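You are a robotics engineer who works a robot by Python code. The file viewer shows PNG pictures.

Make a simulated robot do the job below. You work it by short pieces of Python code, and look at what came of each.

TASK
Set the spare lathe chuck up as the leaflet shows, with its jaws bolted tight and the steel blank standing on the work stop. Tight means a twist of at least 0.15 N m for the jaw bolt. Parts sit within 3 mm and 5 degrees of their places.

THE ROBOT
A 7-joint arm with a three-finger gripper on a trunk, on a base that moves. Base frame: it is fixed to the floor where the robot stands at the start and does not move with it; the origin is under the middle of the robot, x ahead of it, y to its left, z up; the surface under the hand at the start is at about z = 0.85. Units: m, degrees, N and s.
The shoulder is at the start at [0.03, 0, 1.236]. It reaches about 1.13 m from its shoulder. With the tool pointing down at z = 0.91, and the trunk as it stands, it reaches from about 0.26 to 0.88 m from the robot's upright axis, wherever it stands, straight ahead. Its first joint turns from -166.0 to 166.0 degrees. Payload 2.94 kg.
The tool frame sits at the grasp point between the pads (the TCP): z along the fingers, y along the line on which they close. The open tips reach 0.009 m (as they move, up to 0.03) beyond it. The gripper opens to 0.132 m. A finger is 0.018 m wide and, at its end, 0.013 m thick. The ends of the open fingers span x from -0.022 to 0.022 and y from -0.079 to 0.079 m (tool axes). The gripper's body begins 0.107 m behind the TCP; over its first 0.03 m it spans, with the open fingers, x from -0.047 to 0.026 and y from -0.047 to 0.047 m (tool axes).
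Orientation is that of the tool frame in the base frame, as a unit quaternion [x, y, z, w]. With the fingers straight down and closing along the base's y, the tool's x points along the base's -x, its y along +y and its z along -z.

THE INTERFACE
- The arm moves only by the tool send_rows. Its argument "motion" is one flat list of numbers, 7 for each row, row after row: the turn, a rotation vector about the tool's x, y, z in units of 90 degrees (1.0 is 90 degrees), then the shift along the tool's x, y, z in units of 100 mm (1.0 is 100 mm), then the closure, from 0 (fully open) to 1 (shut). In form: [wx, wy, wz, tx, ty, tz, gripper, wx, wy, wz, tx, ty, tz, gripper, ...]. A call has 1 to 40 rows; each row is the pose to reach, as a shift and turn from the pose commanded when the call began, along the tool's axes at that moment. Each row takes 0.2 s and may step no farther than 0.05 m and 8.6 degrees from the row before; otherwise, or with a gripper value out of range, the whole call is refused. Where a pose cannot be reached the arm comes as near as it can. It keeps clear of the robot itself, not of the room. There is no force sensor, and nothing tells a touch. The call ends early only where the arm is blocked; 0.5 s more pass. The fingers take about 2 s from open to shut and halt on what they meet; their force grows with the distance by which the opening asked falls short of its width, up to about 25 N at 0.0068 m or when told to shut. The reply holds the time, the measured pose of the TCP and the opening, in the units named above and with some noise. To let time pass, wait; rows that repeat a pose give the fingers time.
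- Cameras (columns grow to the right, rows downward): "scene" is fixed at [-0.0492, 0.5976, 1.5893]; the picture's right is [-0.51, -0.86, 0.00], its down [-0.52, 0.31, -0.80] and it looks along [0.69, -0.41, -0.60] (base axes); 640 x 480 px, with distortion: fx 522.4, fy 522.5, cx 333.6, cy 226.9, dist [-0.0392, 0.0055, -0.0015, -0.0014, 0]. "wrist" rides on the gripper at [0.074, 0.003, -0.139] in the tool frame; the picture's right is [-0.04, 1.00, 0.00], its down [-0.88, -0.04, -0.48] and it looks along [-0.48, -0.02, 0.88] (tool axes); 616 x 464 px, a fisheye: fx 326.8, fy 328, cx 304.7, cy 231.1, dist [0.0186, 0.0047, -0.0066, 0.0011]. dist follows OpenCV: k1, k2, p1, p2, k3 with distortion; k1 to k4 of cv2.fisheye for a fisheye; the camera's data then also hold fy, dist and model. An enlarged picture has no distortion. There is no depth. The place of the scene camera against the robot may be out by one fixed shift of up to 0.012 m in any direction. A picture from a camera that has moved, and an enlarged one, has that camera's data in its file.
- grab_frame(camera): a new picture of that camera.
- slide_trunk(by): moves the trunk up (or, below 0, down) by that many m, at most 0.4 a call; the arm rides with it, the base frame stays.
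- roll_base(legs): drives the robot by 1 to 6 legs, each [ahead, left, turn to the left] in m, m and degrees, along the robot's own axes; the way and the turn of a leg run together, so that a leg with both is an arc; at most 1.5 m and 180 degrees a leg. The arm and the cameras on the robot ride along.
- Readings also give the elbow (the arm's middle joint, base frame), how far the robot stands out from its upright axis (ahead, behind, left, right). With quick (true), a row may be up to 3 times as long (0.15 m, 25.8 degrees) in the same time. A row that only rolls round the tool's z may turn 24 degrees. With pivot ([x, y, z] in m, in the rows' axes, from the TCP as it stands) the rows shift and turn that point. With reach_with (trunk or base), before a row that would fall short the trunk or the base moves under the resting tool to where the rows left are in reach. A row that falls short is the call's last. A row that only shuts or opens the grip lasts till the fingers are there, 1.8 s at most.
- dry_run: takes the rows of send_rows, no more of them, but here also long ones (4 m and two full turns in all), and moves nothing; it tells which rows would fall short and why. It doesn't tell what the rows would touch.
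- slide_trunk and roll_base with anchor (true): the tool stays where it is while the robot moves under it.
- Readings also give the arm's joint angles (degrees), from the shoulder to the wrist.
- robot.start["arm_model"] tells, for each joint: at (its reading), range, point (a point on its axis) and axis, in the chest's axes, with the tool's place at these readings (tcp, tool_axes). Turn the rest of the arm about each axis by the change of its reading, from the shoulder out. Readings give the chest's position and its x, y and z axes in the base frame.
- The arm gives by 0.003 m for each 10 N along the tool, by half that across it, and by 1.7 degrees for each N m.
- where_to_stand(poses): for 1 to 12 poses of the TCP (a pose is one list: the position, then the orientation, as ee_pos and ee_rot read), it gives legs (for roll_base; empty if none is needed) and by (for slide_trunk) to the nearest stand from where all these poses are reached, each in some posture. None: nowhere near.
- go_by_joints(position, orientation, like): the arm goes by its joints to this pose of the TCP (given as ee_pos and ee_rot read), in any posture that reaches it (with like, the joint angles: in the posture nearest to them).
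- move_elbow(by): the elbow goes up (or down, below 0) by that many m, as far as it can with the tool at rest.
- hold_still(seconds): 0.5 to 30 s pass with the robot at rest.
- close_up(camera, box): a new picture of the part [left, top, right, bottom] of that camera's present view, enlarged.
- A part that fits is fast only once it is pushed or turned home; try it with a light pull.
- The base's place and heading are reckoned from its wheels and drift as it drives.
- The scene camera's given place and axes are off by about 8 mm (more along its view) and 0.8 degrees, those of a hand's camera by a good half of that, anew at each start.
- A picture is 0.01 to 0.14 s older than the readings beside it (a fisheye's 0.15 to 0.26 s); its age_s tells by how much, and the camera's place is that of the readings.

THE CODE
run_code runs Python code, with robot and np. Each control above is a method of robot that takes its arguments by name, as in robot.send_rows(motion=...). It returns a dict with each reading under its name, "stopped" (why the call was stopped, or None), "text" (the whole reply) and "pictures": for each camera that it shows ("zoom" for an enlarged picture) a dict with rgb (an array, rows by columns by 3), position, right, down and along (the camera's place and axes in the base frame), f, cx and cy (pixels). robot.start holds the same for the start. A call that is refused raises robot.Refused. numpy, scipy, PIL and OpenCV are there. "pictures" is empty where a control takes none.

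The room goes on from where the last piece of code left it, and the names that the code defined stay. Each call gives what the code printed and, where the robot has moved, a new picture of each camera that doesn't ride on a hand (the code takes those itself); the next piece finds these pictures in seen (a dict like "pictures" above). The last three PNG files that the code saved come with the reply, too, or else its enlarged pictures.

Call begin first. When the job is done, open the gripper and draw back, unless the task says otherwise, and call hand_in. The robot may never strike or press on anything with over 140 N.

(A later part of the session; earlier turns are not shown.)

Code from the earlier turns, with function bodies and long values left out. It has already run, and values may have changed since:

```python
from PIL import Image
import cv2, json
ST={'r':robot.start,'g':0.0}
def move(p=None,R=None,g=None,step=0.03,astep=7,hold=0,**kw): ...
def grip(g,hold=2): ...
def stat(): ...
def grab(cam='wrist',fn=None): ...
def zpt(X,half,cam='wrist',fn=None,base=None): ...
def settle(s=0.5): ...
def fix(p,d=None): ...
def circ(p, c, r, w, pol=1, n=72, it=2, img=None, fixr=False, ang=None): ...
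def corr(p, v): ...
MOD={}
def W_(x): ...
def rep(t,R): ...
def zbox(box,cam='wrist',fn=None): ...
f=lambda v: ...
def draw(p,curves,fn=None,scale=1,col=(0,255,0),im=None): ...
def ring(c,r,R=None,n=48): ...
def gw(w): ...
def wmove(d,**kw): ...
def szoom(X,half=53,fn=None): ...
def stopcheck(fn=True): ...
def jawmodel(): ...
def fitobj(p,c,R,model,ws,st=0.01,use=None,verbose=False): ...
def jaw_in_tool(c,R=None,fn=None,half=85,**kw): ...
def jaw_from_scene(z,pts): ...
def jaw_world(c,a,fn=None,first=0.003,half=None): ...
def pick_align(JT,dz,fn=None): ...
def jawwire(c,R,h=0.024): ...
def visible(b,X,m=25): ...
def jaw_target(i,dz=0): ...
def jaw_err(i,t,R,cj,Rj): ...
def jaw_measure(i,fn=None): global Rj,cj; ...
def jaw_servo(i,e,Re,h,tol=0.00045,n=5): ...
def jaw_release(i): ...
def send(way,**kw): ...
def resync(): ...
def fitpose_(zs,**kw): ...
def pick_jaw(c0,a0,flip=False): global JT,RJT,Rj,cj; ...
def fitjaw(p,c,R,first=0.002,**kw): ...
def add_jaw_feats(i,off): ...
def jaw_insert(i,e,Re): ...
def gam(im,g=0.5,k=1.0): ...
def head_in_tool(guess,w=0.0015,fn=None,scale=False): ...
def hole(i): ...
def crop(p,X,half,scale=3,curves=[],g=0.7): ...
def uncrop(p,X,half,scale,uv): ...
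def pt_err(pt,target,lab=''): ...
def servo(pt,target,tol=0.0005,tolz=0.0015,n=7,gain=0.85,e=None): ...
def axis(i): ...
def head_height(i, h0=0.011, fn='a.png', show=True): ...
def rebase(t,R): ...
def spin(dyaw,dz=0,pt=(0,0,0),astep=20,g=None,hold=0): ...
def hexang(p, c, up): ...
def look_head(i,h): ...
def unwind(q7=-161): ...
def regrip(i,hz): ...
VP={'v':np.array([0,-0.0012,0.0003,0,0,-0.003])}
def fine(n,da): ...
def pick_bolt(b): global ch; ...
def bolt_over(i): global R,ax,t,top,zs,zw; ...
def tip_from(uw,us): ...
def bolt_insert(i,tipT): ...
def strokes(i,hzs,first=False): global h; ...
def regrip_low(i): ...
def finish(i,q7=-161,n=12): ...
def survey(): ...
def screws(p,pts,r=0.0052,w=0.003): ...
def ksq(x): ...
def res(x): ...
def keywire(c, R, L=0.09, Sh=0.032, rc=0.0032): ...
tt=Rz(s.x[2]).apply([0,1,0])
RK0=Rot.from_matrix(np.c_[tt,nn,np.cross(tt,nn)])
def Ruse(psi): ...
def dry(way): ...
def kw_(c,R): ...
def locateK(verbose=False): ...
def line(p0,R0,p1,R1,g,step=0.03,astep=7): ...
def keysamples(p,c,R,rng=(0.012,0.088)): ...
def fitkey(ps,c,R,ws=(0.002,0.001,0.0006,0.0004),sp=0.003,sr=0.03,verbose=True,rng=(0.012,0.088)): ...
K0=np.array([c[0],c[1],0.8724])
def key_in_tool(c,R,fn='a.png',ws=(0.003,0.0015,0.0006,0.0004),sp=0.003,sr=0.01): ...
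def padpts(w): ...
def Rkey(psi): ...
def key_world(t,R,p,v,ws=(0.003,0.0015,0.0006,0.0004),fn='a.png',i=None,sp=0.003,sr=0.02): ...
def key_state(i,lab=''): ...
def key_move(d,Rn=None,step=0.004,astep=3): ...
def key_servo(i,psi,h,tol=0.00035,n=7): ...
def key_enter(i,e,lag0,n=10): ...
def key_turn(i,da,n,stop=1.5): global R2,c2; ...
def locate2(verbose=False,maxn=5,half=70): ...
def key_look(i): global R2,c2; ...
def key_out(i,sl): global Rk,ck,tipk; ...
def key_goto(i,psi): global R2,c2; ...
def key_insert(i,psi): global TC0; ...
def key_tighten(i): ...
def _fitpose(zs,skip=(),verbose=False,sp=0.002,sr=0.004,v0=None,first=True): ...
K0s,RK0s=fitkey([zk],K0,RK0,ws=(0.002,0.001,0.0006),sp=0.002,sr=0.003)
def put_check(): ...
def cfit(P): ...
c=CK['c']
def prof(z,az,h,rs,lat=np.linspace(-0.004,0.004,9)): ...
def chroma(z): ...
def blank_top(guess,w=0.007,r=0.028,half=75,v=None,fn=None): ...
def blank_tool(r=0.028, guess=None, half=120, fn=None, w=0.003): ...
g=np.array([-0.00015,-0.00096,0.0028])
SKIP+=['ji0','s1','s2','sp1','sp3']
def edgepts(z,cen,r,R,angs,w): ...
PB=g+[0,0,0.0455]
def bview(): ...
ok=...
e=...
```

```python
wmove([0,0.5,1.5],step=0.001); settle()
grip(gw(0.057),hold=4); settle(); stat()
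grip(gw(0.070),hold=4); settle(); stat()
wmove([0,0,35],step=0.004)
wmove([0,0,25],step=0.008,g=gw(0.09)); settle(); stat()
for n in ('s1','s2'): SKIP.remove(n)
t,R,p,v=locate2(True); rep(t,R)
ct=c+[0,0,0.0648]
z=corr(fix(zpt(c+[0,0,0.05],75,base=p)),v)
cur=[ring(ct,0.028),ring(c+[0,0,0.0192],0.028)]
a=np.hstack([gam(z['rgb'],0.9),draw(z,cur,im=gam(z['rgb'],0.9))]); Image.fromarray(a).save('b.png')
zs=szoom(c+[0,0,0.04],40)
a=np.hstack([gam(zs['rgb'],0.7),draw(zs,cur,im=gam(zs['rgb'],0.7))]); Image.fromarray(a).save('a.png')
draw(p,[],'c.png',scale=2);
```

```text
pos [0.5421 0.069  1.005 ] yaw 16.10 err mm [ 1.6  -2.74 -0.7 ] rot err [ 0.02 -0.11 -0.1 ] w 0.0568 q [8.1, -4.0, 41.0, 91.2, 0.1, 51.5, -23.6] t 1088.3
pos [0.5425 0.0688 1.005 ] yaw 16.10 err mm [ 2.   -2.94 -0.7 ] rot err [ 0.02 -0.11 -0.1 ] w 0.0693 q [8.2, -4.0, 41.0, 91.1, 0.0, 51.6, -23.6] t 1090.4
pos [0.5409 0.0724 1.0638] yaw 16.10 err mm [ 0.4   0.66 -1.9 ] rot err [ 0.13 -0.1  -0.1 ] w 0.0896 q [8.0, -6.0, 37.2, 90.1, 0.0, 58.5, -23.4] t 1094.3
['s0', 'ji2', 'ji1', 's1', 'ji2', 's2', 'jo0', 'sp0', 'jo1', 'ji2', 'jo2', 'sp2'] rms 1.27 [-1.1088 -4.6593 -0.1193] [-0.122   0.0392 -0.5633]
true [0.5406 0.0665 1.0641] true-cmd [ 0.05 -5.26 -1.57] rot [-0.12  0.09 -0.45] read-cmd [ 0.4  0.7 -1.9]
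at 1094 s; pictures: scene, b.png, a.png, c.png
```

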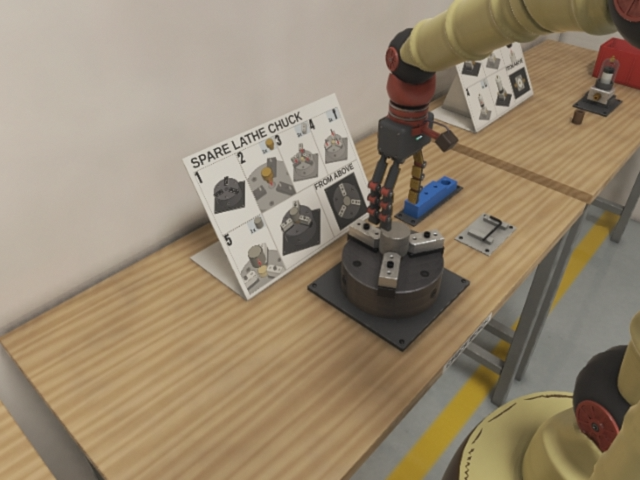

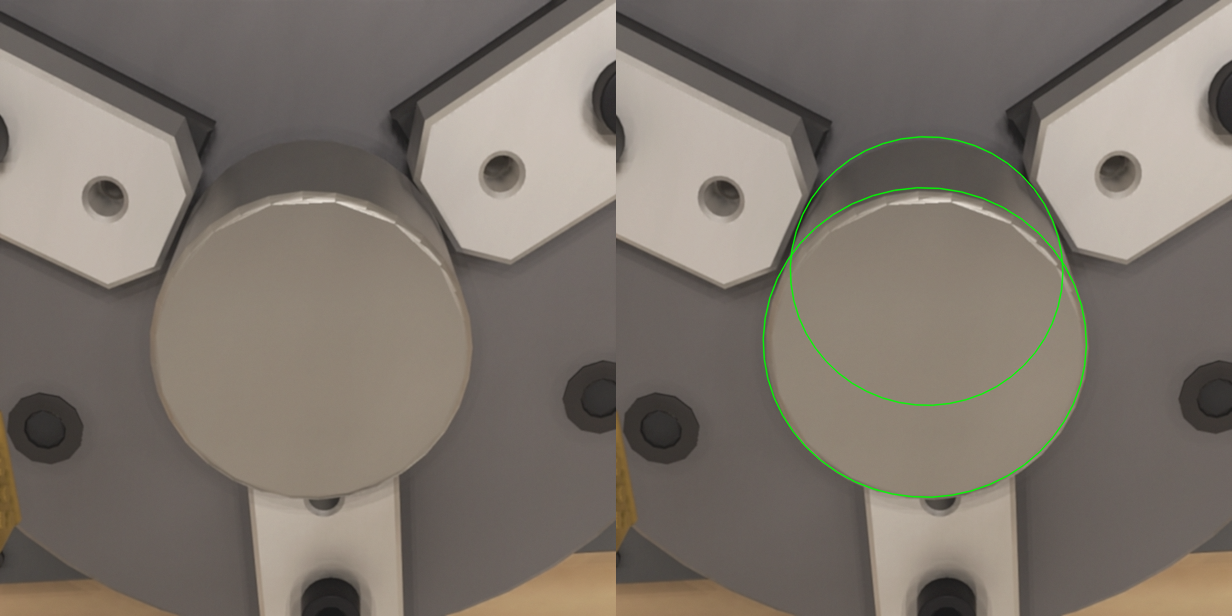

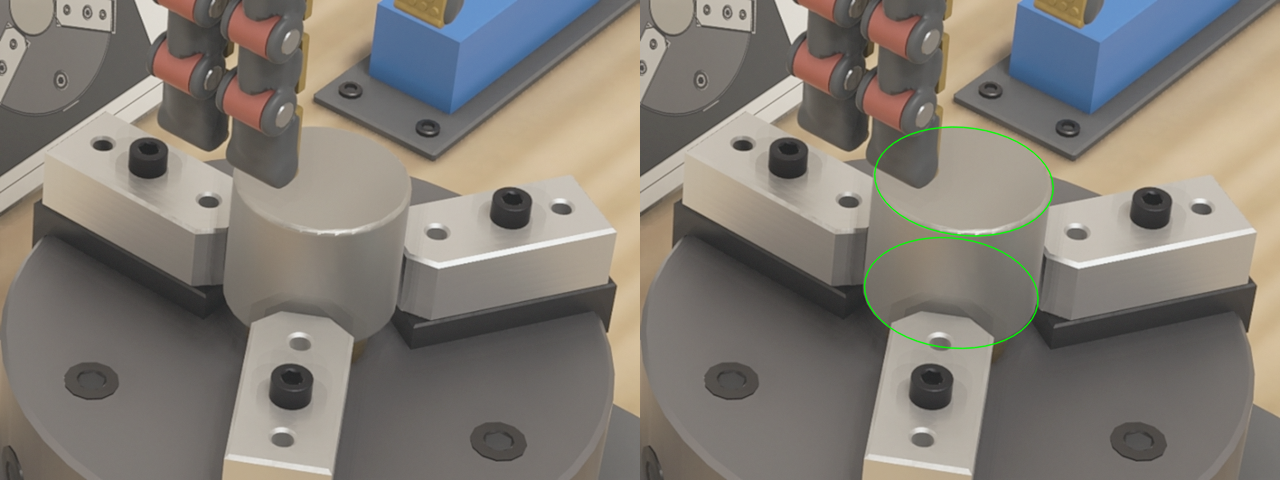

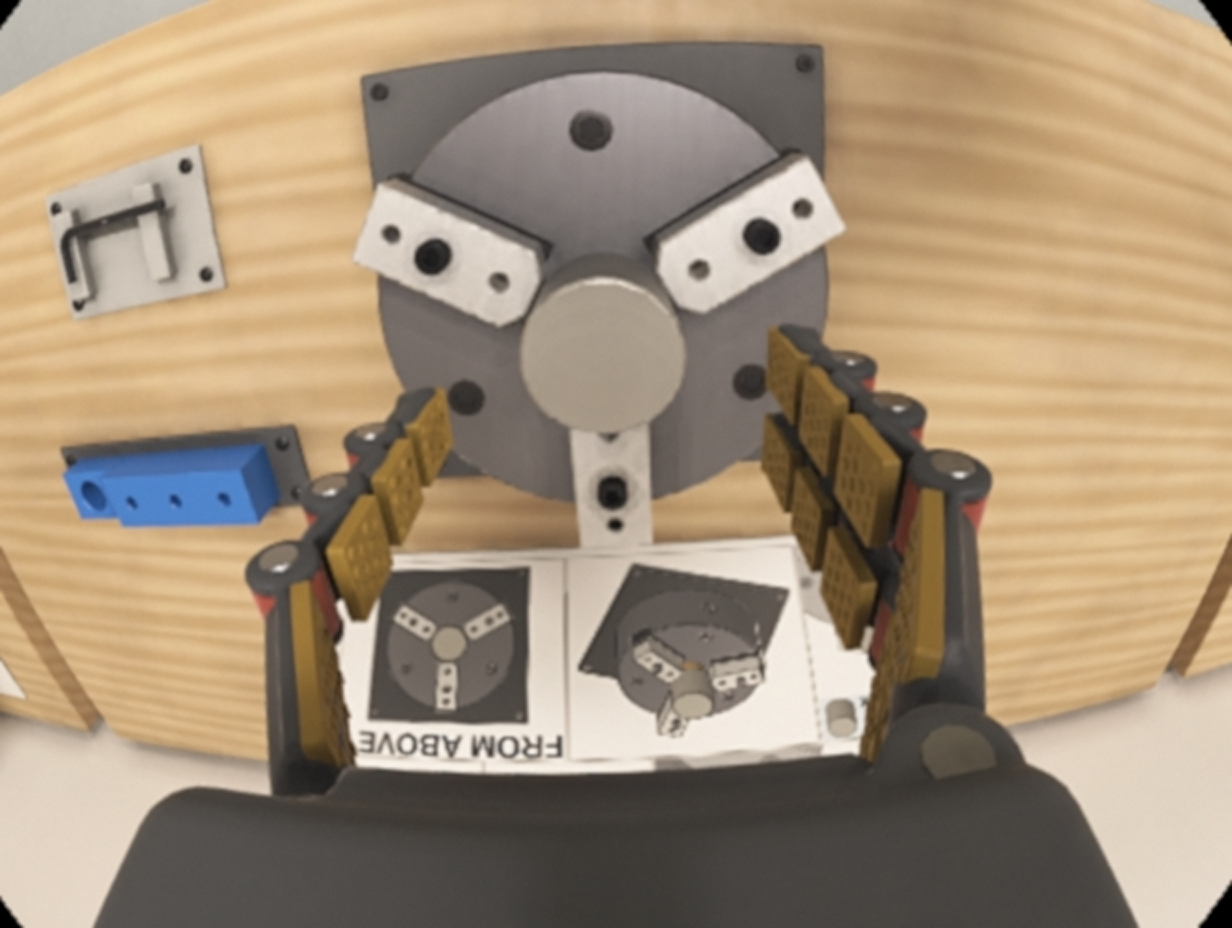

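```python
wmove([0,0,60],step=0.015,g=0.0)
move([0.40,0.02,1.16],step=0.02); settle(2.0); stat()
t,R,p,v=None,None,None,None
b=corr(fix(grab()),VP['v'])
zw=corr(fix(zpt(c+[0,0,0.03],62,base=b)),VP['v'])
zs=szoom(c+[0,0,0.02],58); zk=szoom(K0+tt*0.035,45)
zl=zbox([272,168,376,264],'scene')
def rs_(im,h=480): return cv2.resize(im,(int(im.shape[1]*h/im.shape[0]),h))
Image.fromarray(np.hstack([rs_(gam(zs['rgb'],0.8)),rs_(zl['rgb'])])).save('a.png')
Image.fromarray(np.hstack([rs_(gam(zw['rgb'],0.8),600),rs_(draw(zk,kw_(K0s,RK0)),600)])).save('b.png')
for lab,pc,rr0 in [('blank top',c+[0,0,0.0648],0.0278)]+[(n,W_(MOD[n][0]),MOD[n][1]) for n in ('jo0','ji1','jo1','ji2','jo2')]:
    zz_=szoom(pc,27 if lab!='blank top' else 30); cc,rr,e,fr=circ(zz_,pc,rr0,0.0012,pol=0,it=3); print(lab,'off mm',((cc-pc)*1000).round(2),'r',round(rr*1000,2),'fit',round(e,2),round(fr,2))
try:
    Image.fromarray(np.hstack([robot.start['pictures']['scene']['rgb'],grab('scene')['rgb']])).save('c.png')
except Exception as ex: print(ex)
```

```text
pos [0.4003 0.0188 1.1556] yaw 16.10 err mm [ 0.3 -1.2 -4.4] rot err [ 0.13 -0.1  -0.1 ] w 0.1318 q [18.8, -25.0, 32.6, 103.3, 0.0, 68.8, -34.2] t 1100.0
blank top off mm [0.44 0.2  0.  ] r 27.96 fit 0.17 0.61
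jo0 off mm [0.1 0.  0. ] r 4.36 fit 0.03 0.92
ji1 off mm [-0.09 -0.27  0.  ] r 4.38 fit 0.05 0.86
jo1 off mm [-0.1  -0.18  0.  ] r 4.37 fit 0.04 0.9
ji2 off mm [-0.11 -0.1   0.  ] r 4.35 fit 0.03 0.99
jo2 off mm [-0.19 -0.05  0.  ] r 4.35 fit 0.05 0.88
at 1100 s; pictures: scene, a.png, b.png, c.png
```

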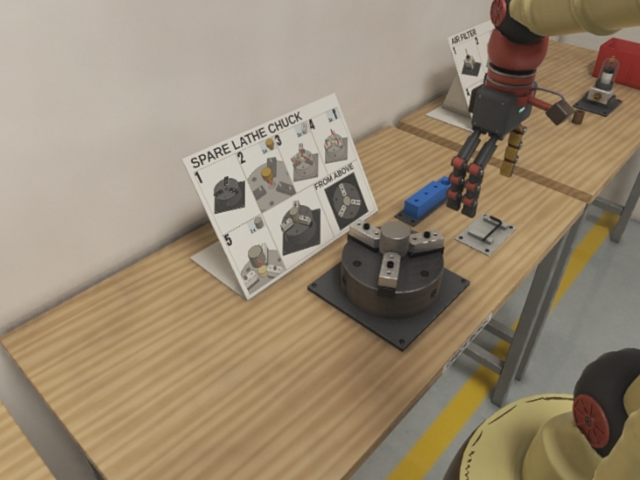

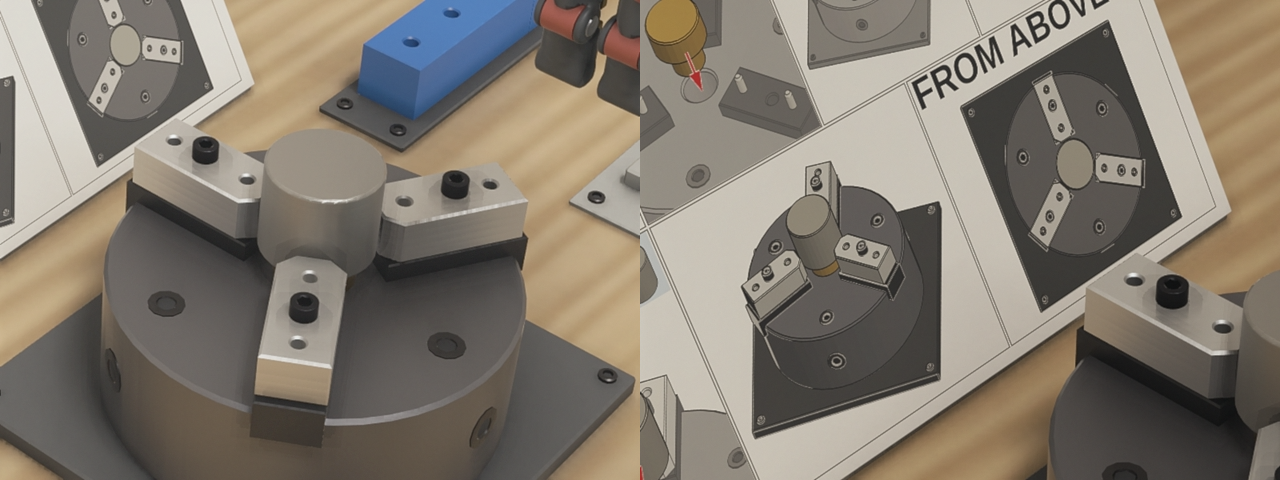

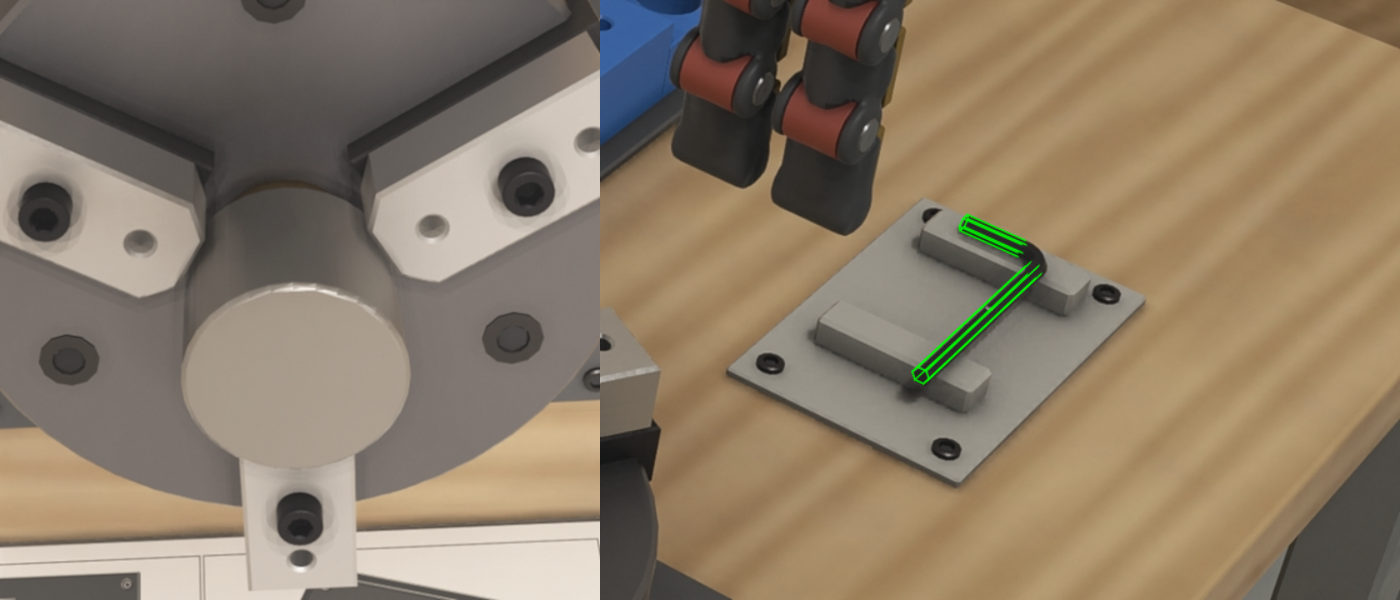

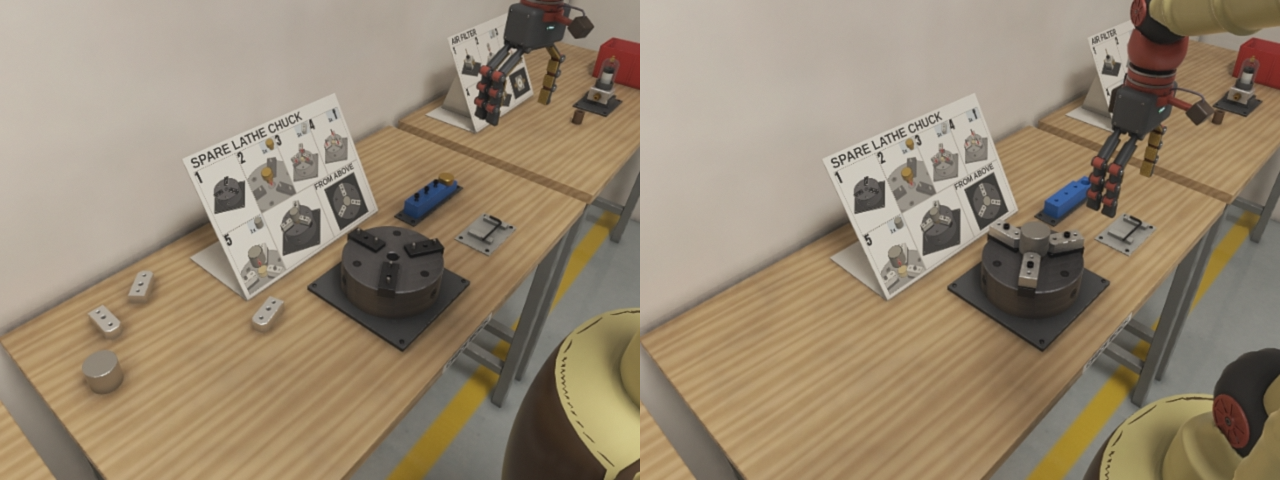

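Request:
hand_in()

```text
Handed in.
```

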